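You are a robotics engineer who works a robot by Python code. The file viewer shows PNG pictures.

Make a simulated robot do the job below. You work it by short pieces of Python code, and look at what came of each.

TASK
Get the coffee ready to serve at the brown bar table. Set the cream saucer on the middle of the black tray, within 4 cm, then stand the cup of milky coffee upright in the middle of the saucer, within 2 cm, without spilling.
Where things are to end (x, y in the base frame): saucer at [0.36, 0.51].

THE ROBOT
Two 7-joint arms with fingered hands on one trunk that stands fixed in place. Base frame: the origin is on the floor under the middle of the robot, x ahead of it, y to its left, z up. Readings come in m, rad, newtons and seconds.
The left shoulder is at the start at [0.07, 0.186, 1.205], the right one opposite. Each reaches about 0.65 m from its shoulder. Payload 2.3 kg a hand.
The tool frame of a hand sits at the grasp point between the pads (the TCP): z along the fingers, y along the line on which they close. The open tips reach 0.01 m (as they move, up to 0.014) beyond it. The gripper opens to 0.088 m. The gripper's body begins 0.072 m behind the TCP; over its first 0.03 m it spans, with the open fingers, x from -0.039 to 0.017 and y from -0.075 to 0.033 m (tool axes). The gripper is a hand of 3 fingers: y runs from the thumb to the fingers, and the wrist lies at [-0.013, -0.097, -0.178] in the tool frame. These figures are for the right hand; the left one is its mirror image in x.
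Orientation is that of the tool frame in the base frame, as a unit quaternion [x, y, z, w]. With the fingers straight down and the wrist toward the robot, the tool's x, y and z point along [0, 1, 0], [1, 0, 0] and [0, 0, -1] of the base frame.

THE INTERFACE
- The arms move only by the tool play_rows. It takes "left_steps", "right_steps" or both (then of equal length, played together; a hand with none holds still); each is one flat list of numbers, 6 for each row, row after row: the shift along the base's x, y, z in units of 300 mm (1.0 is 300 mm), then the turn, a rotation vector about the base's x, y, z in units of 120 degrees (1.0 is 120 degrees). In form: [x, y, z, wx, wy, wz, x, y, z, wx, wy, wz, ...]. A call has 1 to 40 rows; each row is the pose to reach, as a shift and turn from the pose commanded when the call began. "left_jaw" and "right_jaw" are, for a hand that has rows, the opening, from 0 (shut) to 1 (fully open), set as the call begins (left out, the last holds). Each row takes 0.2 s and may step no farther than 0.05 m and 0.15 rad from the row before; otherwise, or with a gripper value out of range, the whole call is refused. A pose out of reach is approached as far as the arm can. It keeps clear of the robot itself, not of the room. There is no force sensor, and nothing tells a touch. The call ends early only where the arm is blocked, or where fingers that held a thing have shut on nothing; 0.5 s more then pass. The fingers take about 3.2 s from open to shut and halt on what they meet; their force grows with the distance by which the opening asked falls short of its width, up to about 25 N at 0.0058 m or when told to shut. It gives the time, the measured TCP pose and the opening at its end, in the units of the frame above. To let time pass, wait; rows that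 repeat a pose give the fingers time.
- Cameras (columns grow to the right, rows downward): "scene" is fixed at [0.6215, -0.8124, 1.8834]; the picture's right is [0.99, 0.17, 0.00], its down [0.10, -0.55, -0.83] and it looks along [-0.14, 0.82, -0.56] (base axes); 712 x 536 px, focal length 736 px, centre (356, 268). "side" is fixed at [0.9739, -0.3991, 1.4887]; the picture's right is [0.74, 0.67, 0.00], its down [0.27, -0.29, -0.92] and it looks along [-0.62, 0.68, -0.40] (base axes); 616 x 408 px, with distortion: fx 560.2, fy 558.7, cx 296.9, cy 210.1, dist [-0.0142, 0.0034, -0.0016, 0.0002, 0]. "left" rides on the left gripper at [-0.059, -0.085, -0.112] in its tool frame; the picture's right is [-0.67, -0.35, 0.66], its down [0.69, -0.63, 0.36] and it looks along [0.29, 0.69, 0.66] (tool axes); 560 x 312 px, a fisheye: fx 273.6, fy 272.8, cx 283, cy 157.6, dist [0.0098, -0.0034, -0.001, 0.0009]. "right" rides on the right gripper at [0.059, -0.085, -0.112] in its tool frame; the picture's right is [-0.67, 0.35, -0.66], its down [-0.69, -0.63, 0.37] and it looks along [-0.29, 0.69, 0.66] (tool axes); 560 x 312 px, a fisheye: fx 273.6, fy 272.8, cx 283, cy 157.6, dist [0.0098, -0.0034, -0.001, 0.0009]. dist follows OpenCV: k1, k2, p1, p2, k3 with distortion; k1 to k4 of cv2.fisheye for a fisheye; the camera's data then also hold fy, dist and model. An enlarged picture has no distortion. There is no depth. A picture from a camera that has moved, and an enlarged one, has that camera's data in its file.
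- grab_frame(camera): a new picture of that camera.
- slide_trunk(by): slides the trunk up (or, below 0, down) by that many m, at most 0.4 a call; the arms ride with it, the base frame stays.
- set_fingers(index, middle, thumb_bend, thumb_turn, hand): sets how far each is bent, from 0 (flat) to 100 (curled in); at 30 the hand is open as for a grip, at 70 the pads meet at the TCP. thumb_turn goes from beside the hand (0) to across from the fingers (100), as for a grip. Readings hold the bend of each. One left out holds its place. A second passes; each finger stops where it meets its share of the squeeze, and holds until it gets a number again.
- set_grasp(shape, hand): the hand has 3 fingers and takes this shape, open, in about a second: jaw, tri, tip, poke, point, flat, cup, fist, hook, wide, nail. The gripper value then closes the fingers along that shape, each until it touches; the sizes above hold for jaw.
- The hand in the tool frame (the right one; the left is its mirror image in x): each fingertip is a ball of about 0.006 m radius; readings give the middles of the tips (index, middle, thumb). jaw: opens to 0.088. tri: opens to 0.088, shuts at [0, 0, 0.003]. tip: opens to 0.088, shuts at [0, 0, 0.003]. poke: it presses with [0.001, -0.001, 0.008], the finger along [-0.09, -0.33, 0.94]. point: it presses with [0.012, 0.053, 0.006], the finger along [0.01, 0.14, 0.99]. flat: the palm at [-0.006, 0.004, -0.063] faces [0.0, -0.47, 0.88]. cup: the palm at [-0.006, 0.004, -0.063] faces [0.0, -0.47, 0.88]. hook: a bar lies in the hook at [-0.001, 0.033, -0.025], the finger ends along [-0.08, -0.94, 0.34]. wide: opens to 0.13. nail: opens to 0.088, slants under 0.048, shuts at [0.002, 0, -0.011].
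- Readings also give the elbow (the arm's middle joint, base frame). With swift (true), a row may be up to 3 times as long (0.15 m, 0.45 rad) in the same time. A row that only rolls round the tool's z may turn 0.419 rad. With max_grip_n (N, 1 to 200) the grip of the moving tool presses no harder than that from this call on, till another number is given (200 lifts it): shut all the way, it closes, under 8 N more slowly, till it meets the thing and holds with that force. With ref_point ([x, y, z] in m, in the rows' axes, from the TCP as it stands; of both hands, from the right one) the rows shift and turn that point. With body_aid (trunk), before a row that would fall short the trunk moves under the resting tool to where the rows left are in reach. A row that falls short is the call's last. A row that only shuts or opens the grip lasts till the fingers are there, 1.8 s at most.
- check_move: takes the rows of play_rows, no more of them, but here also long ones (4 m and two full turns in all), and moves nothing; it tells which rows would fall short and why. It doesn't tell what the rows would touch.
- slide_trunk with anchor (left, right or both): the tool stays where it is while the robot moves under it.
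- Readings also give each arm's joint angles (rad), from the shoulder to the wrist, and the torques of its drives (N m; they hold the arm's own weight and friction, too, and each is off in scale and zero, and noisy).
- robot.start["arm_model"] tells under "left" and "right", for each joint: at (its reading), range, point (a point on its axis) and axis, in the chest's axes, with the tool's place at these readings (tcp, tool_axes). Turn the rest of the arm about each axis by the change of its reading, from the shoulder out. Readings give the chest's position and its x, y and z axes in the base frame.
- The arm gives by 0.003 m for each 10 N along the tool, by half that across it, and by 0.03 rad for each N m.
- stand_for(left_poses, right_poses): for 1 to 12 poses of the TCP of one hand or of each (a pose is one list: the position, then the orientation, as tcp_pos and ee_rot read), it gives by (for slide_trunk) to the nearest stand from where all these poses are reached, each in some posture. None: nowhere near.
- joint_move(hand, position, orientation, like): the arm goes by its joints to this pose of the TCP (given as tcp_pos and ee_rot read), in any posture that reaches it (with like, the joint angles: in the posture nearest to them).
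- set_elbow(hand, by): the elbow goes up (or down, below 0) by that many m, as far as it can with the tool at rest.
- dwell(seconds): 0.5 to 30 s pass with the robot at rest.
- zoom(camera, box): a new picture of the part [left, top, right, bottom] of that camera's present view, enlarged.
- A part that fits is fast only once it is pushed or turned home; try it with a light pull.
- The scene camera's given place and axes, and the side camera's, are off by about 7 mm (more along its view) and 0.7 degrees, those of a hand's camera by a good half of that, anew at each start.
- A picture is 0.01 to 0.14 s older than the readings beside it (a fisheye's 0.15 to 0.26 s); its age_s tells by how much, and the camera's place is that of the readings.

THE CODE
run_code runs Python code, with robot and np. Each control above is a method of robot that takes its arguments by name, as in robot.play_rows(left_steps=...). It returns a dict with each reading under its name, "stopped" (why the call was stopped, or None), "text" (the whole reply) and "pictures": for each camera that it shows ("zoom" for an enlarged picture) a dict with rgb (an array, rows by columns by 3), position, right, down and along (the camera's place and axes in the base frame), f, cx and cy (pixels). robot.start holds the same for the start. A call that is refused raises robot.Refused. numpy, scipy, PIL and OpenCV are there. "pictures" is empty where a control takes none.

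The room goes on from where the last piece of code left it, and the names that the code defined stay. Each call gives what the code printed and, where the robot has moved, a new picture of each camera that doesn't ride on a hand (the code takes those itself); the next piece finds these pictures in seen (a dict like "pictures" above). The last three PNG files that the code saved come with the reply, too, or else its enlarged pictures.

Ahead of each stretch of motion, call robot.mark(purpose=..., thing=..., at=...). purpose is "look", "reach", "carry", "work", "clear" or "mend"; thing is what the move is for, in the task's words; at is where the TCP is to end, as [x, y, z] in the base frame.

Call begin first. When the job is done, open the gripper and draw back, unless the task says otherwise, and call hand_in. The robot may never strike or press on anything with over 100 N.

Request:
begin()

```text
The code runs in /workdir/runs/start0.
time: 0.0
left_tcp_pos: [0.2349, 0.3595, 1.2348]
left_ee_rot: [0.707, 0.708, -0.001, 0.0]
left_opening: 0.0878
left_shape: jaw
left_bend: [30.0, 30.0, 30.0, 97.0]
left_fingertips: [[-0.0051, 0.0483, 0.0016], [0.0087, 0.0507, 0.0038], [-0.0001, -0.0502, 0.001]]
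left_joint angles: [2.611, -0.187, -1.792, 1.948, -2.04, 1.686, 1.309]
left_joint torques: [3.66, -1.64, -1.1, -2.15, 0.26, 0.13, 0.02]
left_elbow: [0.1815, 0.1673, 1.4038]
right_tcp_pos: [0.3469, -0.2582, 1.2819]
right_ee_rot: [0.707, 0.707, 0.0, -0.002]
right_opening: 0.0875
right_shape: jaw
right_bend: [30.0, 30.0, 30.0, 97.0]
right_fingertips: [[0.0054, 0.0486, 0.0012], [-0.0094, 0.0505, 0.0028], [0.0001, -0.0498, 0.0016]]
right_joint angles: [2.604, 1.089, 1.487, 1.733, 1.791, 1.796, -2.48]
right_joint torques: [3.14, -2.93, 1.72, -1.2, -0.2, -0.31, 0.04]
right_elbow: [0.1359, -0.379, 1.3106]
trunk travel left (down, up): [-0.763, 0.077]
chest position: [0.0037, -0.0014, 1.2039]
chest axes: [[1.0, 0.0004, -0.0029], [-0.0004, 1.0, 0.0006], [0.0029, -0.0006, 1.0]]
at 0 s; pictures: scene, side
```

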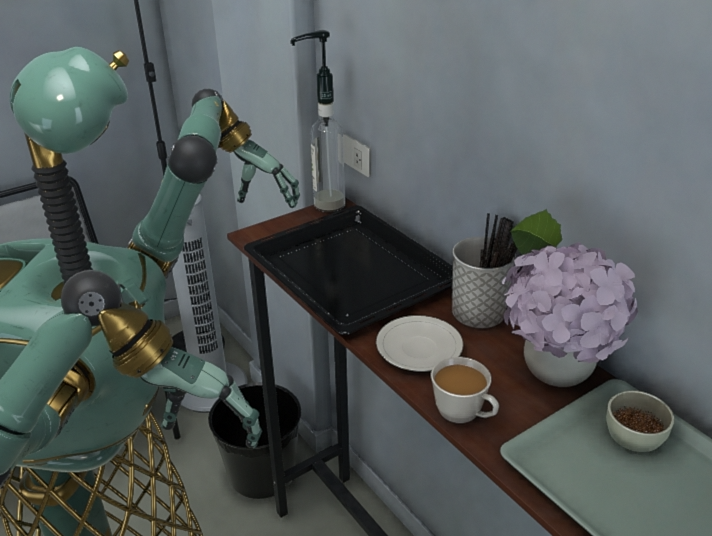

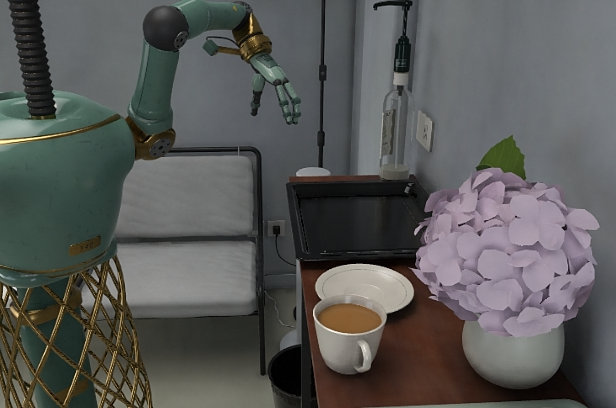

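```python
import numpy as np, json
from PIL import Image
print(robot.start.keys())
print(robot.start['text'])
print(json.dumps(robot.start['arm_model'],default=str))
for k,v in robot.start['pictures'].items():
    print(k,{a:b for a,b in v.items() if a!='rgb'})
z1=robot.zoom(camera='scene',box=[360,295,520,435])
z2=robot.zoom(camera='side',box=[295,250,435,385])
for z in (z1,z2):
    p=z['pictures']['zoom']; print(p['rgb'].shape,{a:b for a,b in p.items() if a!='rgb'})
```

```text
dict_keys(['stopped', 'text', 'time', 'left_tcp_pos', 'left_ee_rot', 'left_opening', 'left_shape', 'left_bend', 'left_fingertips', 'left_joint angles', 'left_joint torques', 'left_elbow', 'right_tcp_pos', 'right_ee_rot', 'right_opening', 'right_shape', 'right_bend', 'right_fingertips', 'right_joint angles', 'right_joint torques', 'right_elbow', 'trunk travel left (down, up)', 'chest position', 'chest axes', 'pictures', 'arm_model'])
time: 0.0
left_tcp_pos: [0.2349, 0.3595, 1.2348]
left_ee_rot: [0.707, 0.708, -0.001, 0.0]
left_opening: 0.0878
left_shape: jaw
left_bend: [30.0, 30.0, 30.0, 97.0]
left_fingertips: [[-0.0051, 0.0483, 0.0016], [0.0087, 0.0507, 0.0038], [-0.0001, -0.0502, 0.001]]
left_joint angles: [2.611, -0.187, -1.792, 1.948, -2.04, 1.686, 1.309]
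left_joint torques: [3.66, -1.64, -1.1, -2.15, 0.26, 0.13, 0.02]
left_elbow: [0.1815, 0.1673, 1.4038]
right_tcp_pos: [0.3469, -0.2582, 1.2819]
right_ee_rot: [0.707, 0.707, 0.0, -0.002]
right_opening: 0.0875
right_shape: jaw
right_bend: [30.0, 30.0, 30.0, 97.0]
right_fingertips: [[0.0054, 0.0486, 0.0012], [-0.0094, 0.0505, 0.0028], [0.0001, -0.0498, 0.0016]]
right_joint angles: [2.604, 1.089, 1.487, 1.733, 1.791, 1.796, -2.48]
right_joint torques: [3.14, -2.93, 1.72, -1.2, -0.2, -0.31, 0.04]
right_elbow: [0.1359, -0.379, 1.3106]
trunk travel left (down, up): [-0.763, 0.077]
chest position: [0.0037, -0.0014, 1.2039]
chest axes: [[1.0, 0.0004, -0.0029], [-0.0004, 1.0, 0.0006], [0.0029, -0.0006, 1.0]]
{"left": {"at": [2.61154, -0.18675, -1.79298, 1.94744, -2.04081, 1.68599, 1.30987], "range": [[-1.15192, 2.96706], [-0.40143, 2.56563], [-2.56563, 2.56563], [0.03491, 2.51327], [-2.86234, 2.86234], [-2.00713, 2.00713], [-3.00197, 3.00197]], "point": [[0.0665, 0.1329, -0.0002], [0.0665, 0.1867, -0.0002], [0.1005, 0.174, 0.0581], [0.1773, 0.1664, 0.2003], [0.1686, 0.2354, 0.2164], [0.1292, 0.3732, 0.2071], [0.1625, 0.3732, 0.1634]], "axis": [[0.0, -1.0, 0.0006], [-0.8642, 0.0003, 0.5031], [-0.4943, 0.1852, -0.8493], [-0.8636, -0.2163, 0.4555], [0.2742, -0.9595, 0.0643], [-0.7684, -0.2588, -0.5854], [-0.606, -0.0001, 0.7955]], "slides": [false, false, false, false, false, false, false], "tcp": [0.227, 0.3605, 0.0298], "tool_axes": [[-0.0007, 1.0, -0.0004], [1.0, 0.0007, 0.0052], [0.0052, -0.0004, -1.0]]}, "right": {"at": [2.60403, 1.08909, 1.4865, 1.73294, 1.79106, 1.79525, -2.47924], "range": [[-1.15192, 2.96706], [-0.40143, 2.56563], [-2.56563, 2.56563], [0.03491, 2.51327], [-2.86234, 2.86234], [-2.00713, 2.00713], [-3.00197, 3.00197]], "point": [[0.0665, -0.1315, 0.0], [0.0665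, -0.1852, 0.0], [0.0827, -0.246, 0.0274], [0.1326, -0.3773, 0.1079], [0.1722, -0.3552, 0.163], [0.2407, -0.2691, 0.2554], [0.274, -0.2692, 0.2116]], "axis": [[0.0, -1.0, 0.0006], [0.8604, -0.0003, -0.5096], [0.2361, -0.8859, 0.3992], [-0.8194, 0.0393, 0.5719], [0.4774, 0.5992, 0.6427], [-0.4887, 0.7889, -0.3725], [0.6057, -0.0005, -0.7957]], "slides": [false, false, false, false, false, false, false], "tcp": [0.3385, -0.2565, 0.078], "tool_axes": [[0.0007, 1.0, 0.0], [1.0, -0.0007, 0.0048], [0.0048, 0.0, -1.0]]}}
scene {'position': array([ 0.6215, -0.8124,  1.8834]), 'right': array([0.9852, 0.1715, 0.    ]), 'down': array([ 0.0952, -0.5472, -0.8316]), 'along': array([-0.1426,  0.8193, -0.5554]), 'f': 736.3, 'cx': 356.0, 'cy': 268.0, 'age_s': 0.099}
right {'position': array([ 0.2613, -0.1999,  1.3945]), 'right': array([ 0.3483, -0.6698,  0.6558]), 'down': array([-0.6302, -0.6853, -0.3649]), 'along': array([ 0.6938, -0.2862, -0.6609]), 'f': 273.6, 'cx': 283.0, 'cy': 157.6, 'fy': 272.8, 'dist': array([ 0.0098, -0.0034, -0.001 ,  0.0009]), 'model': 'fisheye', 'age_s': 0.172}
left {'position': array([0.1503, 0.2999, 1.3464]), 'right': array([-0.348 , -0.67  , -0.6557]), 'down': array([-0.6304,  0.6849, -0.3653]), 'along': array([ 0.6939,  0.2863, -0.6608]), 'f': 273.6, 'cx': 283.0, 'cy': 157.6, 'fy': 272.8, 'dist': array([ 0.0098, -0.0034, -0.001 ,  0.0009]), 'model': 'fisheye', 'age_s': 0.231}
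side {'position': array([ 0.9739, -0.3991,  1.4887]), 'right': array([0.7405, 0.672 , 0.    ]), 'down': array([ 0.2659, -0.293 , -0.9184]), 'along': array([-0.6172,  0.6801, -0.3956]), 'f': 560.2, 'cx': 296.9, 'cy': 210.1, 'fy': 558.7, 'dist': array([-0.0142,  0.0034, -0.0016,  0.0002,  0.    ]), 'model': 'radial', 'age_s': 0.044}
(536, 712, 3) {'position': array([ 0.6215, -0.8124,  1.8834]), 'right': array([0.9852, 0.1715, 0.    ]), 'down': array([ 0.0952, -0.5472, -0.8316]), 'along': array([-0.1426,  0.8193, -0.5554]), 'f': 2819.1, 'cx': 34.4, 'cy': -103.4, 'age_s': 0.099}
(411, 616, 3) {'position': array([ 0.9739, -0.3991,  1.4887]), 'right': array([0.7405, 0.672 , 0.    ]), 'down': array([ 0.2659, -0.293 , -0.9184]), 'along': array([-0.6172,  0.6801, -0.3956]), 'f': 1691.4, 'cx': 101.7, 'cy': -120.9, 'age_s': 0.044}
at 0 s; pictures: 002_zoom.png, 003_zoom.png
```

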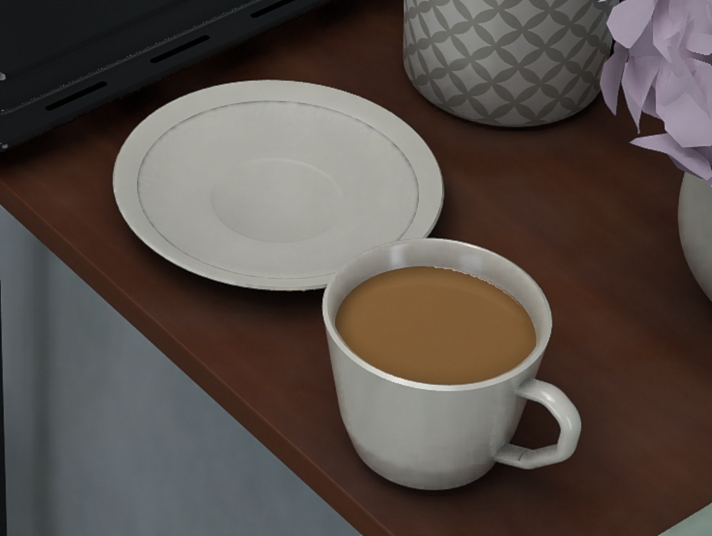

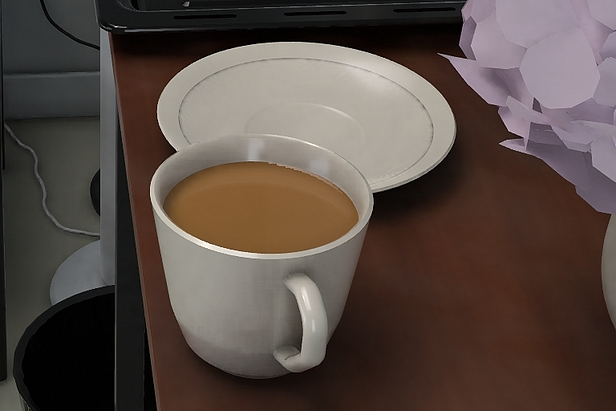

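```python
S=robot.start['pictures']
z3=robot.zoom(camera='scene',box=[220,180,470,360])
z4=robot.zoom(camera='side',box=[270,160,450,280])
Image.fromarray(z3['pictures']['zoom']['rgb']).save('a.png')
Image.fromarray(z4['pictures']['zoom']['rgb']).save('b.png')
Image.fromarray(np.vstack([S['left']['rgb'],S['right']['rgb']])).resize((1120,1248),Image.LANCZOS).save('c.png')
for z in (z3,z4):
    p=z['pictures']['zoom']; print(p['rgb'].shape,{a:b for a,b in p.items() if a!='rgb'})
```

```text
(536, 712, 3) {'position': array([ 0.6215, -0.8124,  1.8834]), 'right': array([0.9852, 0.1715, 0.    ]), 'down': array([ 0.0952, -0.5472, -0.8316]), 'along': array([-0.1426,  0.8193, -0.5554]), 'f': 2097.1, 'cx': 387.3, 'cy': 262.3, 'age_s': 0.099}
(411, 616, 3) {'position': array([ 0.9739, -0.3991,  1.4887]), 'right': array([0.7405, 0.672 , 0.    ]), 'down': array([ 0.2659, -0.293 , -0.9184]), 'along': array([-0.6172,  0.6801, -0.3956]), 'f': 1909.6, 'cx': 92.5, 'cy': 171.1, 'age_s': 0.044}
at 0 s; pictures: a.png, b.png, c.png
```

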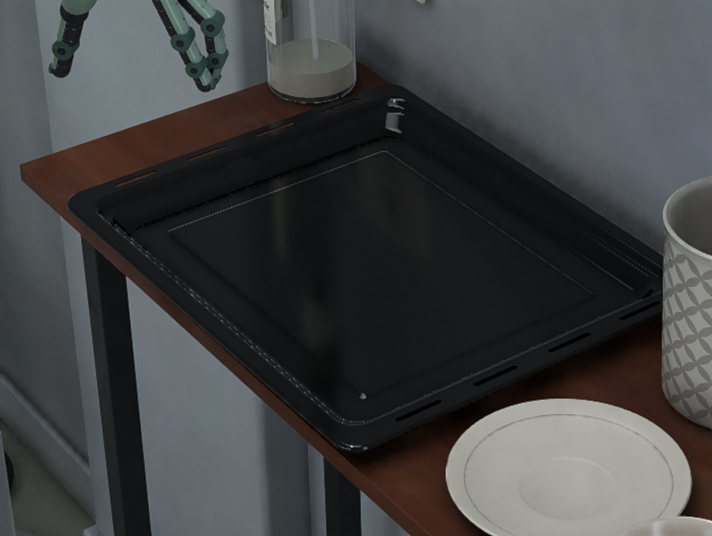

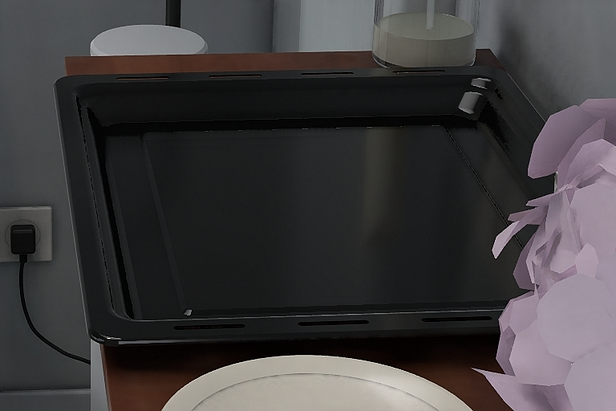

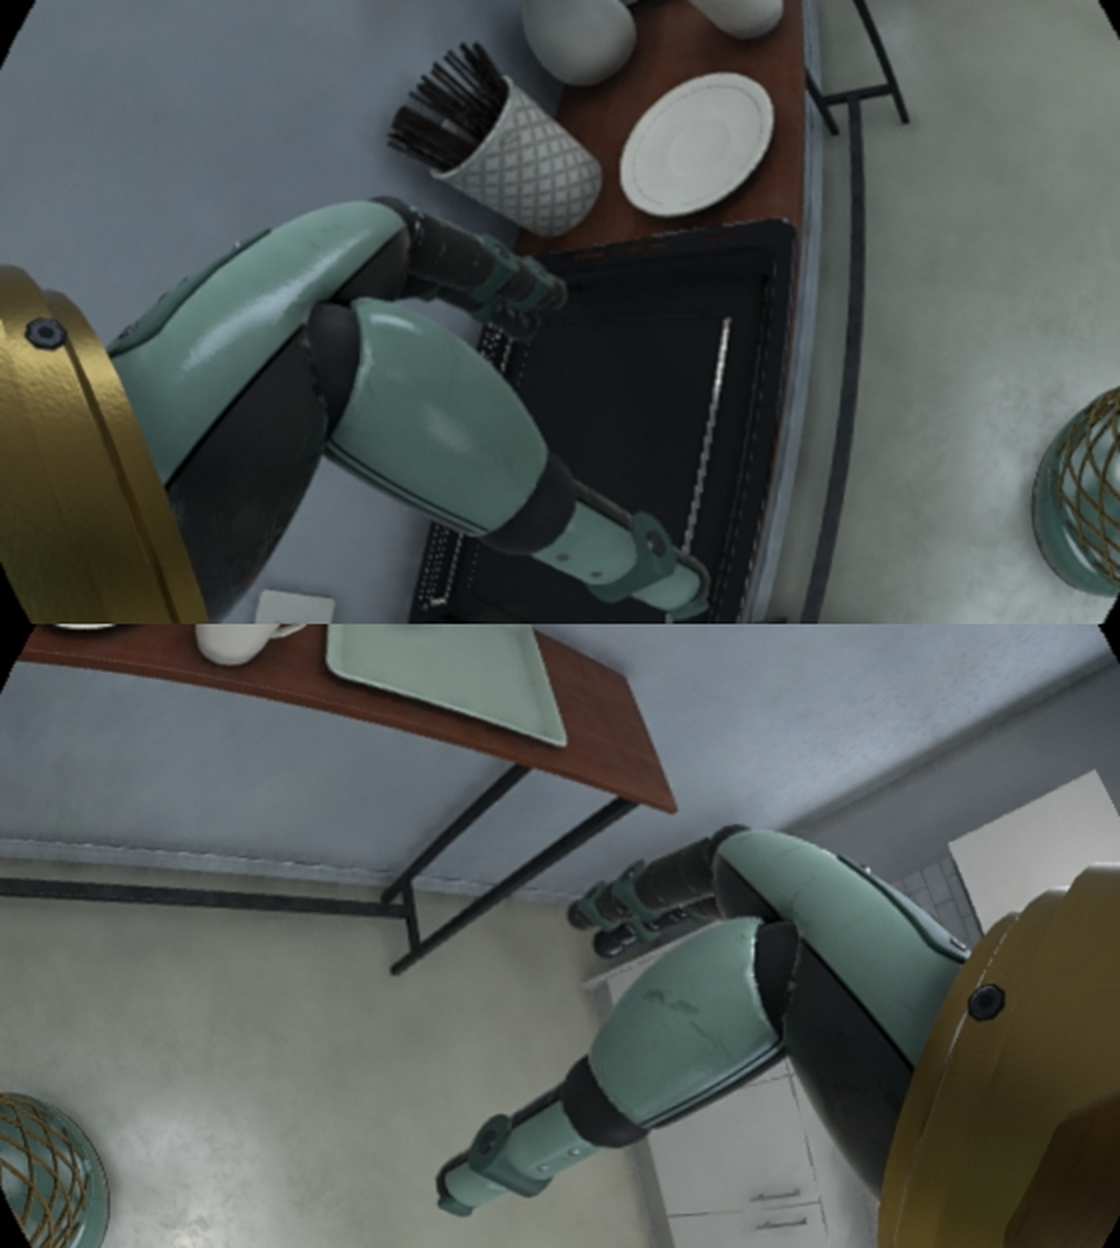

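```python
import cv2
from scipy.spatial.transform import Rotation as Rot
from scipy.optimize import least_squares
np.set_printoptions(precision=4,suppress=True)
def ray(p,u,v):
    fx=p['f'];fy=p.get('fy',fx)
    K=np.array([[fx,0,p['cx']],[0,fy,p['cy']],[0,0,1.]])
    pt=np.array([[[u,v]]],float)
    if p.get('model')=='fisheye': x,y=cv2.fisheye.undistortPoints(pt,K,np.array(p['dist']))[0,0]
    elif 'dist' in p: x,y=cv2.undistortPoints(pt,K,np.array(p['dist']))[0,0]
    else: x,y=(u-p['cx'])/fx,(v-p['cy'])/fy
    d=x*p['right']+y*p['down']+p['along']
    return np.array(p['position']),d/np.linalg.norm(d)
def proj(p,X):
    X=np.atleast_2d(X).astype(float)-p['position']
    c=np.stack([X@p['right'],X@p['down'],X@p['along']],1)
    fx=p['f'];fy=p.get('fy',fx)
    K=np.array([[fx,0,p['cx']],[0,fy,p['cy']],[0,0,1.]])
    if p.get('model')=='fisheye':
        r=np.hypot(c[:,0],c[:,1]);th=np.arctan2(r,c[:,2]);k=p['dist']
        td=th*(1+k[0]*th**2+k[1]*th**4+k[2]*th**6+k[3]*th**8)
        return np.stack([fx*td*c[:,0]/r+p['cx'],fy*td*c[:,1]/r+p['cy']],1)
    d=np.array(p.get('dist',np.zeros(5)))
    return cv2.projectPoints(c,np.zeros(3),np.zeros(3),K,d)[0][:,0]
def tri(*obs):
    A=np.zeros((3,3));b=np.zeros(3);rs=[]
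    for p,u,v in obs:
        o,d=ray(p,u,v);M=np.eye(3)-np.outer(d,d);A+=M;b+=M@o;rs.append((o,M))
    X=np.linalg.solve(A,b)
    return X,[round(float(np.linalg.norm(M@(X-o))),4) for o,M in rs]
def onz(p,u,v,z):
    o,d=ray(p,u,v);return o+d*(z-o[2])/d[2]
Z1,Z2,Z3,Z4=[z['pictures']['zoom'] for z in (z1,z2,z3,z4)]
print('saucer rim c',tri((Z1,278,184),(Z2,306,117),(S['left'],349,72)))
print('saucer rim c',tri((Z1,278,184),(Z2,306,117)))
print('saucer well',tri((Z1,277,200),(Z2,304,133)))
print('cup rim c',tri((Z1,437,314),(Z2,261,195)))
print('table corner',tri((Z3,20,165),(Z4,65,57)))
print('tray glint',tri((Z3,362,396),(Z4,188,313)))
print('tray inner far r',tri((Z3,385,151),(Z4,443,126)))
print('tray inner far l',tri((Z3,168,231),(Z4,143,133)))
z5=robot.zoom(camera='scene',box=[215,130,315,220])
z6=robot.zoom(camera='side',box=[225,45,325,135])
Z5,Z6=[z['pictures']['zoom'] for z in (z5,z6)]
z7=robot.zoom(camera='scene',box=[150,365,280,460]);Z7=z7['pictures']['zoom']
def tips(r,h):
    R=Rot.from_quat(r[h+'_ee_rot']);return np.array(r[h+'_tcp_pos'])+R.apply(np.array(r[h+'_fingertips']))
def draw(p,pts,name=None,col=(255,0,0),rad=2,img=None):
    im=p['rgb'].copy() if img is None else img
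    for u,v in proj(p,pts):
        if abs(u)<1e4 and abs(v)<1e4: cv2.circle(im,(int(round(u)),int(round(v))),rad,col,-1)
    if name: Image.fromarray(im).save(name)
    return im
draw(Z5,tips(robot.start,'left'),'a.png');draw(Z6,tips(robot.start,'left'),'b.png');draw(Z7,tips(robot.start,'right'),'c.png');
```

```text
saucer rim c (array([0.5439, 0.2459, 1.0136]), [0.0127, 0.0103, 0.0069])
saucer rim c (array([0.5589, 0.2095, 1.044 ]), [0.0009, 0.0009])
saucer well (array([0.559 , 0.2085, 1.0352]), [0.0009, 0.0009])
cup rim c (array([0.6357, 0.0678, 1.1024]), [0.0014, 0.0014])
table corner (array([0.0876, 0.5483, 1.0198]), [0.0003, 0.0003])
tray glint (array([0.4116, 0.2948, 1.0229]), [0.0005, 0.0005])
tray inner far r (array([0.3728, 0.6017, 1.0289]), [0.0019, 0.0019])
tray inner far l (array([0.2304, 0.469 , 1.0236]), [0.0003, 0.0003])
at 0 s; pictures: a.png, b.png, c.png
```

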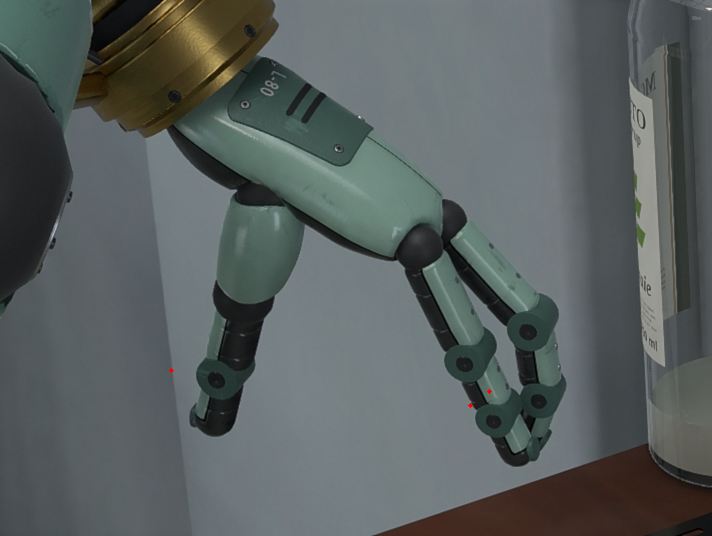

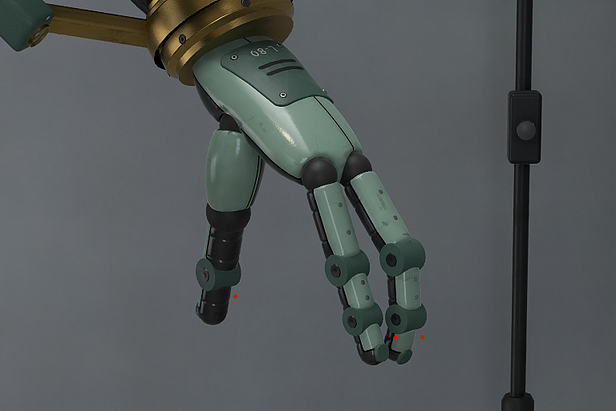

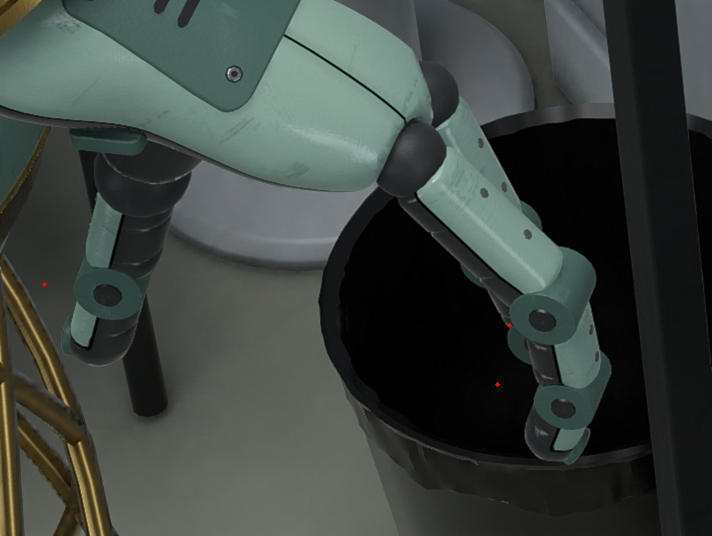

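```python
def zm(cam,box,name=None,gain=1):
    p=robot.zoom(camera=cam,box=box)['pictures']['zoom'];p['cam']=cam
    if name: Image.fromarray((255*(p['rgb']/255.)**(1/gain)).astype(np.uint8)).save(name)
    return p
for p,c in ((Z1,'scene'),(Z2,'side'),(Z3,'scene'),(Z4,'side'),(Z5,'scene'),(Z6,'side'),(Z7,'scene')): p['cam']=c
for k in S: S[k]['cam']=k
L1=zm('left',[280,0,440,130],'a.png',1.3)
L2=zm('left',[250,90,420,220],'b.png',1.8)
R1=zm('right',[60,0,220,70],'c.png',1.3)
for p in (L1,L2,R1): print(p['rgb'].shape,{a:b for a,b in p.items() if a!='rgb'})
```

```text
(560, 560, 3) {'position': array([0.1503, 0.2999, 1.3464]), 'right': array([-0.348 , -0.67  , -0.6557]), 'down': array([-0.6304,  0.6849, -0.3653]), 'along': array([ 0.6939,  0.2863, -0.6608]), 'f': 743.8, 'cx': 8.9, 'cy': 594.9, 'age_s': 0.231, 'cam': 'left'}
(560, 560, 3) {'position': array([0.1503, 0.2999, 1.3464]), 'right': array([-0.348 , -0.67  , -0.6557]), 'down': array([-0.6304,  0.6849, -0.3653]), 'along': array([ 0.6939,  0.2863, -0.6608]), 'f': 821.2, 'cx': 101.4, 'cy': 289.1, 'age_s': 0.231, 'cam': 'left'}
(560, 560, 3) {'position': array([ 0.2613, -0.1999,  1.3945]), 'right': array([ 0.3483, -0.6698,  0.6558]), 'down': array([-0.6302, -0.6853, -0.3649]), 'along': array([ 0.6938, -0.2862, -0.6609]), 'f': 555.6, 'cx': 694.6, 'cy': 620.0, 'age_s': 0.172, 'cam': 'right'}
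at 0 s; pictures: a.png, b.png, c.png
```

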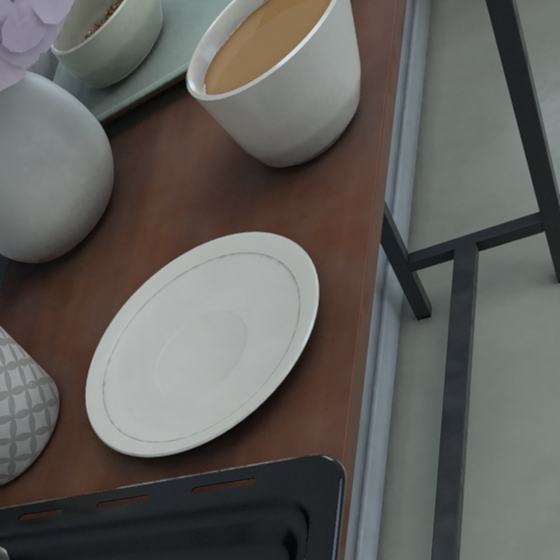

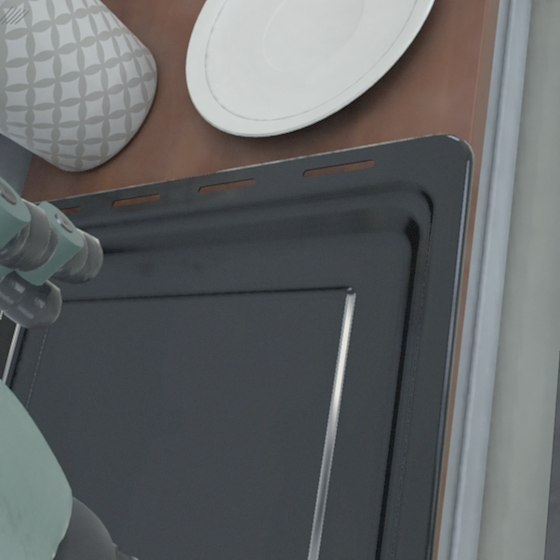

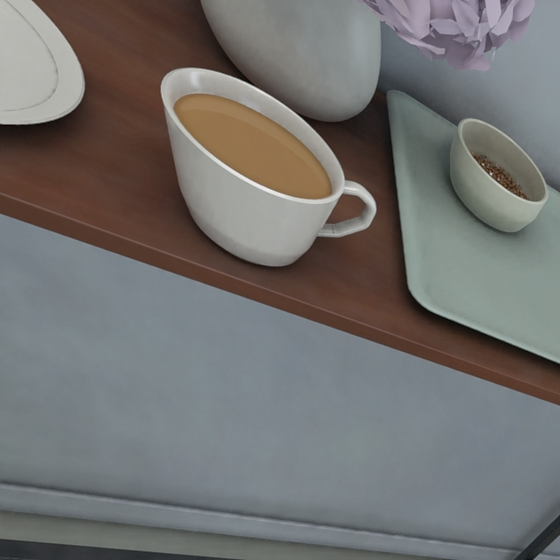

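```python
R2=zm('right',[0,0,110,50],'a.png',1.3)
R3=zm('right',[85,0,165,35],'b.png',1.3)
L3=zm('left',[300,25,400,120],'c.png',1.3)
for p in (R2,R3,L3): print(p['rgb'].shape,{a:b for a,b in p.items() if a in('f','cx','cy')})
```

```text
(560, 560, 3) {'f': 337.5, 'cx': 723.6, 'cy': 723.6}
(560, 560, 3) {'f': 1051.9, 'cx': 1080.8, 'cy': 982.8}
(560, 560, 3) {'f': 1288.7, 'cx': -80.8, 'cy': 733.1}
at 0 s; pictures: a.png, b.png, c.png
```

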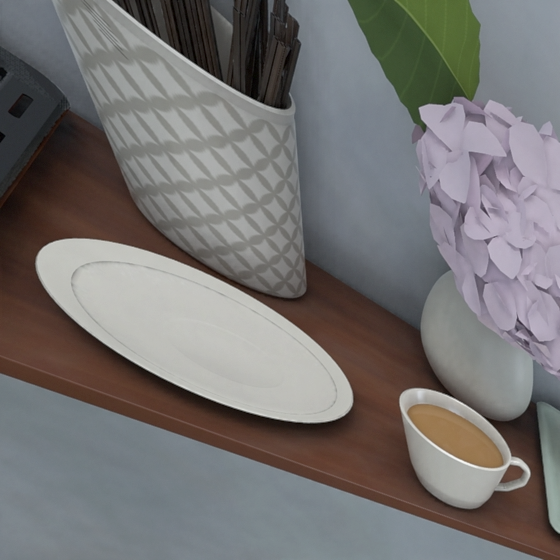

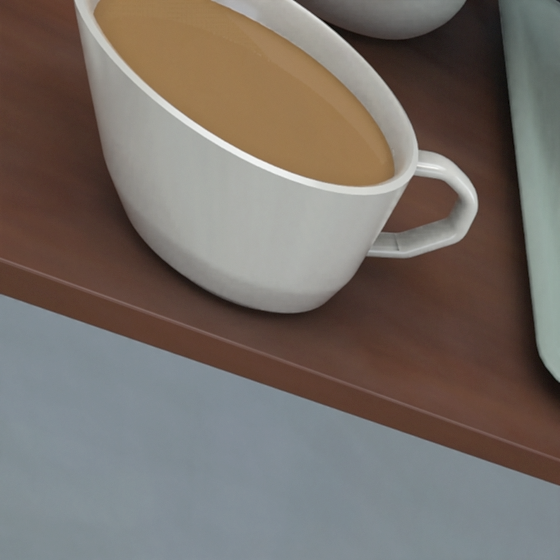

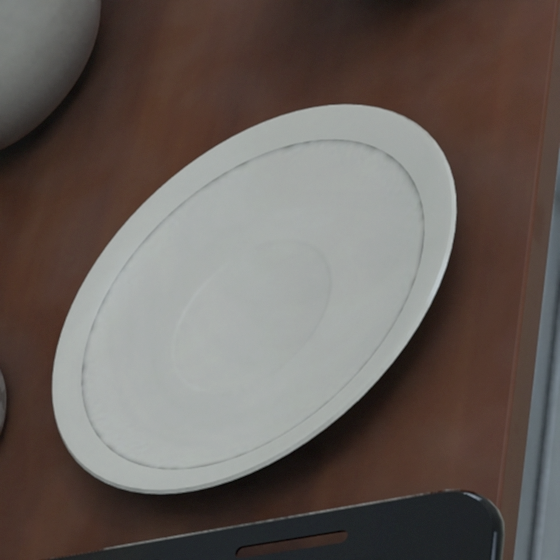

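```python
from scipy.ndimage import map_coordinates, gaussian_filter
def ell_refine(p,pts,mode,win=5,n=72,keep=None):
    (cx,cy),(a,b),ang=cv2.fitEllipse(np.array(pts,np.float32));a/=2;b/=2;ang=np.radians(ang)
    g=gaussian_filter(p['rgb'][...,2].astype(float),0.8);out=[]
    Rm=np.array([[np.cos(ang),-np.sin(ang)],[np.sin(ang),np.cos(ang)]])
    for t in np.linspace(0,2*np.pi,n,endpoint=False):
        q=Rm@[a*np.cos(t),b*np.sin(t)]+[cx,cy];nn=Rm@[b*np.cos(t),a*np.sin(t)];nn/=np.linalg.norm(nn)
        if keep and not keep(*q): continue
        if not(win<q[0]<g.shape[1]-win and win<q[1]<g.shape[0]-win): continue
        s=np.linspace(-win,win,8*win+1);P=q+s[:,None]*nn
        v=map_coordinates(g,[P[:,1],P[:,0]],order=3)
        if mode=='drop': sc=-np.gradient(v)
        elif mode=='rise': sc=np.gradient(v)
        elif mode=='dark': sc=-(v-np.linspace(v[0],v[-1],len(v)))
        i=np.argmax(sc)
        if 0<i<len(s)-1: out.append(P[i])
    return np.array(out)
E={}
E['so']=[(Z1,ell_refine(Z1,[(113,180),(270,79),(444,190),(290,290),(160,253),(400,118),(150,116)],'drop',keep=lambda u,v:not(u>315 and v>228))),
 (Z2,ell_refine(Z2,[(157,108),(295,41),(456,128),(380,191),(200,62),(420,75),(172,146)],'drop',keep=lambda u,v:not(170<u<380 and v>135))),
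 (L3,ell_refine(L3,[(52,390),(160,494),(457,210),(345,104),(340,420),(170,185)],'drop')),
 (R2,ell_refine(R2,[(36,262),(75,238),(353,400),(305,423),(150,372),(240,292)],'drop'))]
E['si']=[(Z1,ell_refine(Z1,[(137,187),(270,101),(419,195),(290,277),(180,252),(380,131)],'dark',win=3,keep=lambda u,v:not(u>315 and v>228))),
 (Z2,ell_refine(Z2,[(179,113),(295,59),(433,130),(375,180),(215,76),(400,86),(187,139)],'dark',win=3,keep=lambda u,v:not(170<u<380 and v>130))),
 (L3,ell_refine(L3,[(82,380),(170,468),(424,220),(330,140),(320,410),(180,208)],'dark',win=4))]
E['co']=[(Z1,ell_refine(Z1,[(322,305),(430,238),(552,322),(445,392),(360,368),(520,268)],'drop',win=4,keep=lambda u,v:not(u<435 and v<295))),
 (Z2,ell_refine(Z2,[(150,190),(255,134),(373,200),(265,259),(185,236),(345,240)],'drop',win=4,keep=lambda u,v:not(u>170 and v<195))),
 (R1,ell_refine(R1,[(161,88),(190,68),(346,182),(320,204),(230,170),(280,105)],'drop',win=4,keep=lambda u,v:not(240<u<300 and v<120))),
 (L1,ell_refine(L1,[(186,78),(207,100),(280,63),(333,2),(230,3),(200,42),(245,87)],'drop',win=4))]
ims={}
for k,l in E.items():
    for p,pts in l:
        im=ims.setdefault(id(p),p['rgb'].copy())
        for u,v in pts: cv2.circle(im,(int(round(u)),int(round(v))),1,(255,0,0),-1)
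def mosaic(l,cols=3):
    H=max(i.shape[0] for i in l);W=max(i.shape[1] for i in l);rows=(len(l)+cols-1)//cols
    M=np.zeros((H*rows,W*cols,3),np.uint8)
    for j,i in enumerate(l): M[j//cols*H:j//cols*H+i.shape[0],j%cols*W:j%cols*W+i.shape[1]]=i
    return M
Image.fromarray(mosaic(list(ims.values()))).save('a.png')
cams=['scene','side','left','right']
def corr(p,c):
    q=dict(p);A=np.stack([p['right'],p['down'],p['along']],1)
    B=A@Rot.from_rotvec(c[3:]).as_matrix()
    q['position']=p['position']+A@c[:3];q['right'],q['down'],q['along']=B.T
    return q
tl,tr=tips(robot.start,'left'),tips(robot.start,'right')
known=[(Z5,tl[2],(216,416)),(Z5,tl[0],(513,449)),(Z6,tl[2],(212,310)),(Z6,tl[0],(371,350)),(Z6,tl[1],(397,350)),(Z7,tr[2],(99,338)),(Z7,tr[1],(553,436))]
edge=[(Z1,[(0,181),(200,361),(394,535)]),(Z2,[(112,40),(160,410)]),(L1,[(408,0),(344,440)]),(R1,[(0,194),(559,392)]),(R2,[(0,357),(440,516)]),(Z3,[(20,165)])]
common=[[(Z3,(362,396)),(Z4,(188,313)),(L2,(350,291))]]
def res(x,verbose=False):
    C={c:x[6*i:6*i+6] for i,c in enumerate(cams)};y=x[24:];r=[]
    for c in cams:
        s=1 if c in('scene','side') else .55
        r+=list(C[c]/(s*np.array([.004,.004,.007,.008,.008,.008])))
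    for p,X,uv in known:
        q=corr(p,C[p['cam']]);e=(proj(q,X)[0]-uv)/p['f']*np.linalg.norm(X-p['position']);r+=list(e/.001)
        if verbose: print('tip',p['cam'],e)
    circ={'so':(y[0],y[1],y[2],y[3]),'si':(y[0],y[1],y[4],y[5]),'co':y[6:10]}
    for k,l in E.items():
        cx,cy,z,rad=circ[k]
        for p,pts in l:
            q=corr(p,C[p['cam']]);D=((pts[:,0:1]-q['cx'])/q['f'])*q['right']+((pts[:,1:2]-q['cy'])/q['f'])*q['down']+q['along']
            X=q['position']+D*((z-q['position'][2])/D[:,2:3]);e=np.hypot(X[:,0]-cx,X[:,1]-cy)-rad
            r+=list(e/(.003 if k=='so' else .0015))
            if verbose: print(k,p['cam'],e.mean().round(4),e.std().round(4))
    zt,th,dd=y[10:13]
    for p,pts in edge:
        q=corr(p,C[p['cam']])
        for u,v in pts:
            X=onz(q,u,v,zt);e=X[0]*np.cos(th)+X[1]*np.sin(th)-dd;r.append(e/.001)
            if verbose: print('edge',p['cam'],round(e,4))
    for j,o in enumerate(common):
        X=y[13+3*j:16+3*j]
        for p,uv in o:
            q=corr(p,C[p['cam']]);e=(proj(q,X)[0]-uv)/p['f']*np.linalg.norm(X-p['position']);r+=list(e/.001)
            if verbose: print('com',p['cam'],e)
    return np.array(r)
x0=np.r_[np.zeros(24),.55,.22,1.04,.075,1.037,.063,.63,.07,1.1,.045,1.02,.75,.44,.41,.29,1.02]
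sol=least_squares(res,x0,loss='soft_l1',x_scale=.01);x=sol.x
res(x,True);print(x[:24].reshape(4,6));print(x[24:])
print(np.sqrt(np.diag(np.linalg.inv(sol.jac.T@sol.jac)))[24:])
CC={c:x[6*i:6*i+6] for i,c in enumerate(cams)}
def cc(p): return corr(p,CC[p['cam']])
```

```text
tip scene [-0.0004  0.0002]
tip scene [ 0.0005 -0.0003]
tip side [ 0.0001 -0.0002]
tip side [-0.  0.]
tip side [0.0003 0.0001]
tip scene [-0.0001 -0.    ]
tip scene [ 0.0002 -0.0001]
so scene 0.0 0.0004
so side 0.0 0.0004
so left -0.0001 0.0003
so right 0.0 0.0004
si scene -0.0 0.0001
si side -0.0 0.0004
si left 0.0 0.0001
co scene 0.0 0.0001
co side -0.0 0.0002
co right -0.0001 0.0004
co left 0.0001 0.0002
edge scene 0.0001
edge scene 0.0004
edge scene 0.0009
edge side 0.0
edge side -0.0002
edge left -0.0061
edge left 0.0009
edge right -0.0003
edge right 0.002
edge right -0.0003
edge right -0.0031
edge scene 0.0001
com scene [0.0015 0.0005]
com side [-0.001  -0.0006]
com left [-0.0001  0.0004]
[[-0.0022 -0.0019  0.0035  0.0077 -0.0095  0.0106]
 [ 0.0025  0.0025 -0.0072  0.0061  0.0067  0.0028]
 [-0.0019 -0.0002  0.0061 -0.0069 -0.0028 -0.0046]
 [ 0.0003 -0.0009 -0.0014 -0.0042  0.0021  0.0009]]
[0.5377 0.2561 1.02   0.0797 1.0159 0.0675 0.6186 0.105  1.0797 0.0481
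 1.0008 0.7868 0.4651 0.3872 0.3391 1.0022]
[0.0011 0.0017 0.0013 0.0003 0.0013 0.0002 0.0012 0.0015 0.0012 0.0002
 0.0016 0.0027 0.0013 0.0014 0.002  0.0017]
at 0 s; pictures: none, as the robot has not moved
```

```python
c1,c2,c3,c4,cL1,cL2,cL3,cR1,cR2,cR3=[cc(p) for p in (Z1,Z2,Z3,Z4,L1,L2,L3,R1,R2,R3)]
sc,sd,sl,sr=[cc(S[k]) for k in cams]
a=tri((c3,385,151),(c4,443,126));b=tri((c3,168,231),(c4,143,133));print(a,b)
inner=[onz(c3,u,v,1.003) for u,v in((385,151),(168,231),(362,396),(597,294))];print(np.array(inner),np.mean(inner,0))
print('tray slot1',tri((c3,418,411),(c4,209,327),(cL2,338,168)))
print('tray slot2',tri((c3,497,375),(c4,333,323),(cL2,227,186)))
print('well',tri((c1,277,200),(c2,304,133),(cL3,251,316)))
print('handle top attach',tri((c1,527,388),(c2,296,281),(cR3,418,162)))
print('handle low attach',tri((c1,500,455),(c2,284,356),(cR3,372,244)))
print('handle outer',tri((c1,571,425),(c2,315,328),(cR3,468,205)))
print('handle seam',tri((c1,521,456),(c2,291,356),(cR3,397,243)))
print('pot rim',onz(sc,483,253,1.13),onz(sc,478,308,1.0))
print('vase',tri((sc,560,352),(sd,513,345),(sl,290,14)))
print('flowers',tri((sc,570,300),(sd,505,250)))
print('petal',tri((c1,632,142),(c2,499,144)),tri((c1,603,75),(c2,438,54)))
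print('wall corner',tri((c3,358,60),(c4,490,49)))
# overlay of rings on the cup
def ring(c,z,r,n=90):
    t=np.linspace(0,2*np.pi,n,endpoint=False);return np.stack([c[0]+r*np.cos(t),c[1]+r*np.sin(t),z+0*t],1)
CUP=np.array([.6186,.105]);SAU=np.array([.5377,.2561])
Z8=zm('side',[305,288,395,380]);c8=cc(Z8)
Z9=zm('scene',[422,350,506,430]);c9=cc(Z9)
# silhouette-carved profile of the cup
def mask(p):
    im=gaussian_filter(p['rgb'].astype(float),(0.7,0.7,0));return (im[...,2]>0.75*im[...,0])&(im[...,2]>45)
for z in np.arange(1.0,1.081,0.005):
    row=[]
    for q in (c8,c9,cR3,cL1):
        m=mask(q);best=0
        for r in np.arange(0.01,0.055,0.00025):
            uv=proj(q,ring(CUP,z,r)).round().astype(int);ok=(uv[:,0]>=0)&(uv[:,0]<m.shape[1])&(uv[:,1]>=0)&(uv[:,1]<m.shape[0]);uv=uv[ok]
            mm=m|(q['rgb'][...,1]>85)
            if (~mm[uv[:,1],uv[:,0]]).sum()>1: break
            best=r
        row.append(round(best,4))
    print(round(z,3),row)
Image.fromarray(Z8['rgb']).save('a.png');Image.fromarray(Z9['rgb']).save('b.png')
Z10=zm('side',[360,262,428,322],'c.png',1.8)
```

```text
(array([0.3427, 0.6742, 1.003 ]), [0.0001, 0.0001]) (array([0.1959, 0.5268, 1.0027]), [0.0001, 0.0001])
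[[0.3427 0.6744 1.003 ]
 [0.196  0.5265 1.003 ]
 [0.3859 0.3388 1.003 ]
 [0.5359 0.4901 1.003 ]] [0.3651 0.5074 1.003 ]
tray slot1 (array([0.4317, 0.3025, 1.0226]), [0.0002, 0.0003, 0.0002])
tray slot2 (array([0.4781, 0.35  , 1.0227]), [0.001, 0.0004, 0.0007])
well (array([0.5377, 0.2558, 1.0073]), [0.0003, 0.0004, 0.0007])
handle top attach (array([0.659 , 0.0748, 1.07  ]), [0.0008, 0.0006, 0.0004])
handle low attach (array([0.652 , 0.0788, 1.027 ]), [0.0017, 0.0011, 0.0011])
handle outer (array([0.6768, 0.0642, 1.0609]), [0.0009, 0.0007, 0.0015])
handle seam (array([0.6592, 0.0742, 1.0323]), [0.0004, 0.0004, 0.0002])
pot rim [0.6404 0.4071 1.13  ] [0.6409 0.4063 1.    ]
vase (array([0.7901, 0.2273, 1.0531]), [0.0053, 0.0056, 0.0068])
flowers (array([0.7783, 0.1783, 1.1984]), [0.0007, 0.0007])
petal (array([0.6948, 0.1783, 1.1112]), [0.0095, 0.0095]) (array([0.6771, 0.1534, 1.161 ]), [0.012, 0.012])
wall corner (array([0.2932, 0.8172, 1.0102]), [0.0003, 0.0003])
1.0 [np.float64(0.0175), np.float64(0.0245), np.float64(0.0238), np.float64(0.017)]
1.005 [np.float64(0.018), np.float64(0.0295), np.float64(0.0293), np.float64(0.022)]
1.01 [np.float64(0.0203), np.float64(0.0325), np.float64(0.033), np.float64(0.0258)]
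1.015 [np.float64(0.0238), np.float64(0.0348), np.float64(0.0348), np.float64(0.0308)]
1.02 [np.float64(0.0285), np.float64(0.0358), np.float64(0.0365), np.float64(0.0353)]
1.025 [np.float64(0.033), np.float64(0.015), np.float64(0.0383), np.float64(0.0378)]
1.03 [np.float64(0.026), np.float64(0.0388), np.float64(0.039), np.float64(0.0393)]
1.035 [np.float64(0.019), np.float64(0.0395), np.float64(0.04), np.float64(0.0358)]
1.04 [np.float64(0.0118), np.float64(0.0403), np.float64(0.041), np.float64(0.0265)]
1.045 [0, np.float64(0.0415), np.float64(0.0418), np.float64(0.0178)]
1.05 [0, np.float64(0.0408), np.float64(0.0428), 0]
1.055 [0, np.float64(0.0393), np.float64(0.0433), 0]
1.06 [np.float64(0.0155), np.float64(0.037), np.float64(0.0435), 0]
1.065 [np.float64(0.0228), np.float64(0.0378), np.float64(0.0408), np.float64(0.0158)]
1.07 [np.float64(0.0298), np.float64(0.0378), np.float64(0.0385), np.float64(0.018)]
1.075 [np.float64(0.03), np.float64(0.034), np.float64(0.0305), 0]
1.08 [np.float64(0.0225), np.float64(0.0278), np.float64(0.0228), 0]
at 0 s; pictures: a.png, b.png, c.png
```

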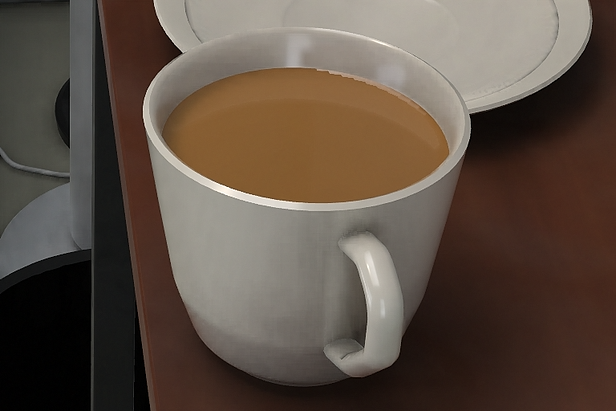

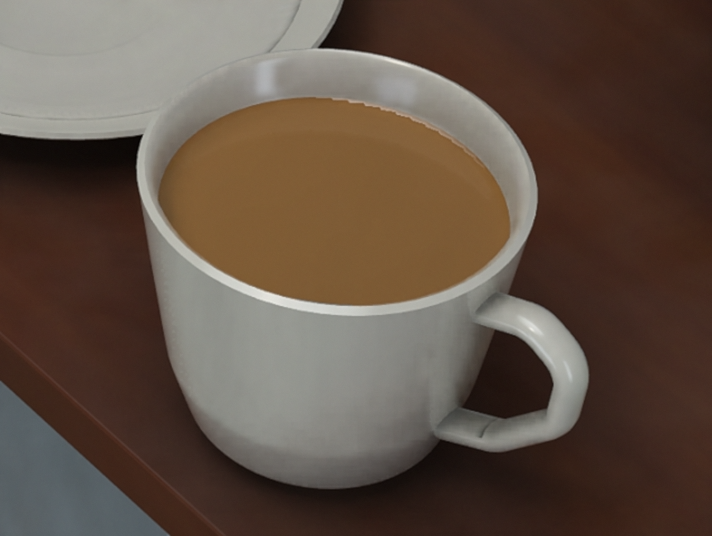

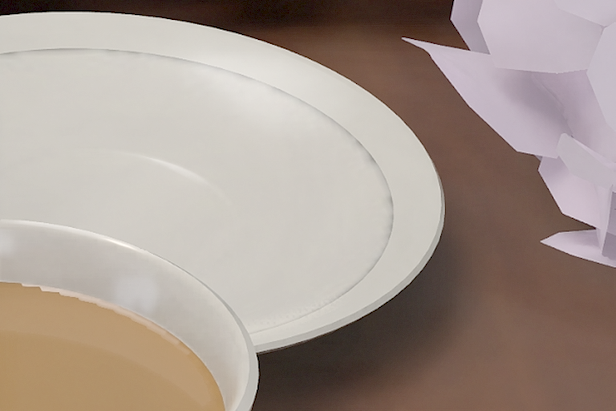

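```python
c5,c6=cc(Z5),cc(Z6)
def totool(r,h,X): return Rot.from_quat(r[h+'_ee_rot']).inv().apply(np.array(X)-r[h+'_tcp_pos'])
J={'iM':((420,246),(319,174)),'iP':((465,364),(336,271)),'iD':((494,421),(351,321)),'iT':((513,449),(371,350)),'mM':((448,218),(355,167)),'mP':((528,331),(391,257)),'mD':((539,401),(396,319)),'tB':((258,195),(229,125)),'tM':((243,298),(228,215)),'tI':((216,380),(206,275)),'tT':((216,416),(212,310))}
for k,(a,b) in J.items():
    X,e=tri((c5,*a),(c6,*b));print(k,totool(robot.start,'left',X),e)
N=np.array([np.cos(.7868),np.sin(.7868),0]);T=np.array([-N[1],N[0],0]);UP=np.array([0,0,1.])
def nt(X): return np.array([X@N-.4651,X@T,X[2]])
print('saucer',nt(np.r_[SAU,1]),'cup',nt(np.r_[CUP,1]),'tray',nt(np.array([.3651,.5074,1])))
for n_,uv,z in(('outer front',(455,320),1.023),('inner front top',(418,320),1.023),('floor front',(402,320),1.003),('outer near',(300,157),1.023),('inner near top',(300,200),1.023),('floor near',(300,232),1.003)):
    print(n_,nt(onz(cL2,*uv,z)))
Z11=zm('side',[245,70,310,130],'a.png',1.5)
Z12=zm('scene',[232,160,307,212],'b.png',1.5)
Z13=zm('side',[280,175,380,270],'c.png',2.2)
```

```text
iM [-0.0096  0.0243 -0.068 ] [0.0001, 0.0001]
iP [-0.0133  0.0368 -0.0309] [0.0001, 0.0001]
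iD [-0.0128  0.0445 -0.0115] [0.0002, 0.0002]
iT [-0.0048  0.0478  0.0018] [0.0003, 0.0003]
mM [ 0.0075  0.0285 -0.0693] [0.0003, 0.0003]
mP [ 0.0014  0.0534 -0.0364] [0.0002, 0.0002]
mD [ 0.0031  0.0548 -0.0111] [0.0001, 0.0001]
tB [-0.0121 -0.0244 -0.0826] [0.0002, 0.0002]
tM [-0.0028 -0.0359 -0.0426] [0.0002, 0.0002]
tI [-0.0074 -0.0457 -0.0161] [0.0, 0.0]
tT [-0.0005 -0.0497  0.0008] [0.0002, 0.0002]
saucer [ 0.0959 -0.1999  1.    ] cup [ 0.0461 -0.3639  1.    ] tray [0.152  0.0998 1.    ]
outer front [-0.0115 -0.0124  1.023 ]
inner front top [ 0.0038 -0.0125  1.023 ]
floor front [ 0.0202 -0.0198  1.003 ]
outer near [ 0.0763 -0.1017  1.023 ]
inner near top [ 0.0717 -0.0766  1.023 ]
floor near [ 0.0814 -0.0689  1.003 ]
at 0 s; pictures: a.png, b.png, c.png
```

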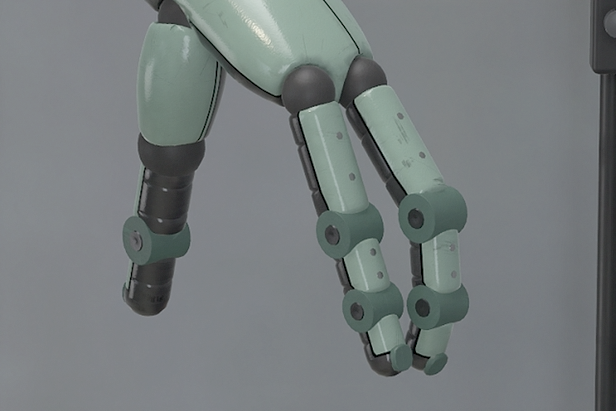

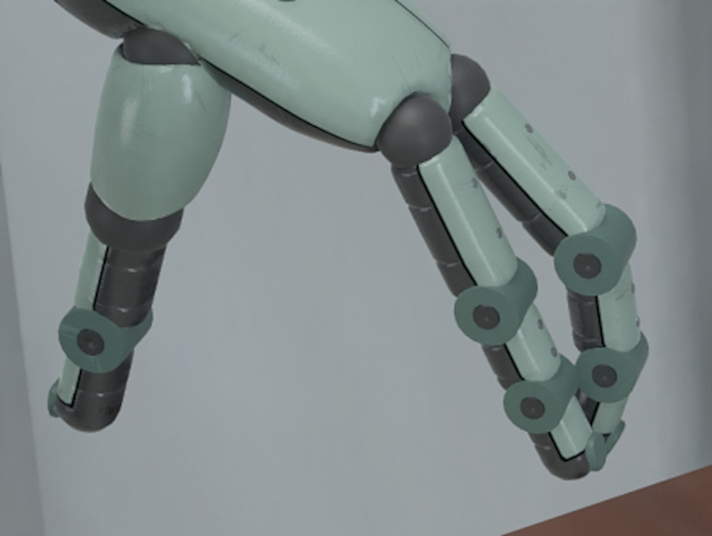

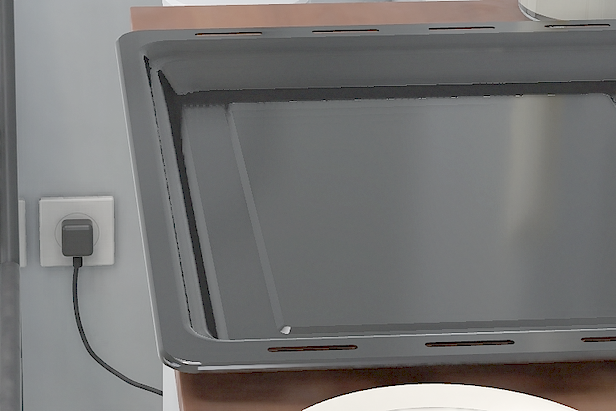

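```python
from scipy.spatial.transform import Slerp
AM=robot.start['arm_model']['left']
def fk(q,chest=np.array(robot.start['chest position']),axes=np.array(robot.start['chest axes'])):
    R=np.eye(3);t=np.zeros(3);P=[]
    for i in range(7):
        p=np.array(AM['point'][i]);a=np.array(AM['axis'][i]);a=a/np.linalg.norm(a)
        P.append(R@p+t)
        Ri=Rot.from_rotvec(a*(q[i]-AM['at'][i])).as_matrix()
        t=R@(p-Ri@p)+t;R=R@Ri
    tcp=R@np.array(AM['tcp'])+t;Rt=R@np.array(AM['tool_axes']).T
    return chest+axes.T@tcp,Rot.from_matrix(axes.T@Rt),chest+np.array(P)@axes
print(fk(robot.start['left_joint angles'])[0],fk(robot.start['left_joint angles'])[2])
def Rsau(h,th):
    h,th=np.radians([h,th]);H=np.array([np.cos(h),np.sin(h),0])
    z=H*np.cos(th)-UP*np.sin(th);y=H*np.sin(th)+UP*np.cos(th)
    return Rot.from_matrix(np.stack([np.cross(y,z),y,z],1))
def Rcup(h,th):
    h,th=np.radians([h,th]);H=np.array([np.cos(h),np.sin(h),0])
    z=H*np.cos(th)-UP*np.sin(th);y=np.cross(UP,H)
    return Rot.from_matrix(np.stack([np.cross(y,z),y,z],1))
cmd=[np.array(robot.start['left_tcp_pos']),Rot.from_quat(robot.start['left_ee_rot'])]
def rows_of(poses,base=None):
    p0,R0=base or cmd;out=[]
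    for p,R in poses: out+=list((np.array(p)-p0)/.3)+list((R*R0.inv()).as_rotvec()/np.radians(120))
    return [float(v) for v in out]
def ease(s): return s*s*(3-2*s)
def bez(ctrl,R1,n,R0=None,rs=(0,1),e=ease):
    from math import comb
    ctrl=np.array(ctrl,float);m=len(ctrl)-1;R0=cmd[1] if R0 is None else R0
    sl=Slerp([0,1],Rot.concatenate([R0,R1]));out=[]
    for i in range(1,n+1):
        s=e(i/n);p=sum(comb(m,k)*s**k*(1-s)**(m-k)*ctrl[k] for k in range(m+1))
        out.append((p,sl(e(np.clip((i/n-rs[0])/(rs[1]-rs[0]),0,1)))))
    return out
TRAY=np.array([.363,.509])
pre=np.r_[SAU,1.045]-N*0.125
path=bez([cmd[0],[.33,.25,1.22],pre-N*.05+UP*.04,pre],Rsau(45,20),20)
r=robot.check_move(left_steps=rows_of(path));print(r['text'])
g=np.r_[SAU,1.03]-N*.07;pl=np.r_[TRAY,1.035]-N*.07
r=robot.check_move(left_steps=rows_of(path+[(g,Rsau(45,20)),(g+UP*.07,Rsau(45,20)),(pl+UP*.07,Rsau(45,20)),(pl,Rsau(45,22)),(pl-N*.05+UP*.06,Rsau(45,22)),([.5,.15,1.1],Rcup(-20,20)),(np.r_[CUP,1.055],Rcup(-20,20)),(np.r_[CUP,1.12],Rcup(-20,20)),(np.r_[TRAY,1.12],Rcup(10,20)),(np.r_[TRAY,1.065],Rcup(10,20))]));print(r['text']);print(r.keys())
```

```text
[0.2309 0.359  1.2331] [[0.0701 0.1315 1.2036]
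 [0.0701 0.1853 1.2036]
 [0.1043 0.1726 1.2618]
 [0.1816 0.1649 1.4037]
 [0.173  0.2339 1.4198]
 [0.1336 0.3717 1.4106]
 [0.1668 0.3717 1.3669]]
left hand would fall short: row 5, 6, 7, 8, 9, 10, 11, 12, 13, 14, 15, 16, 17, 18, 19, 20 (row 5: the arm would meet the robot's body; short by 0.01 m and 0.035 rad; another posture of the arm reaches the last pose; with body_aid the robot looks for a place from which the rows are in reach)
left fingertips at the last pose, as now bent (base frame): [[0.464, 0.177, 1.09], [0.455, 0.188, 1.09], [0.436, 0.156, 0.997]]
left hand would fall short: row 5, 6, 7, 8, 9, 10, 11, 12, 13, 14, 15, 16, 17, 18, 19, 20, 21, 22, 23, 24, 25, 26, 27, 28, 29 (row 5: the arm would meet the robot's body; short by 0.01 m and 0.035 rad; another posture of the arm reaches the last pose; with body_aid the robot looks for a place from which the rows are in reach)
left fingertips at the last pose, as now bent (base frame): [[0.356, 0.558, 1.068], [0.352, 0.558, 1.055], [0.371, 0.46, 1.064]]
dict_keys(['stopped', 'text', 'left hand would fall short', 'left fingertips at the last pose, as now bent (base frame)', 'pictures'])
at 0 s; pictures: scene, side
```

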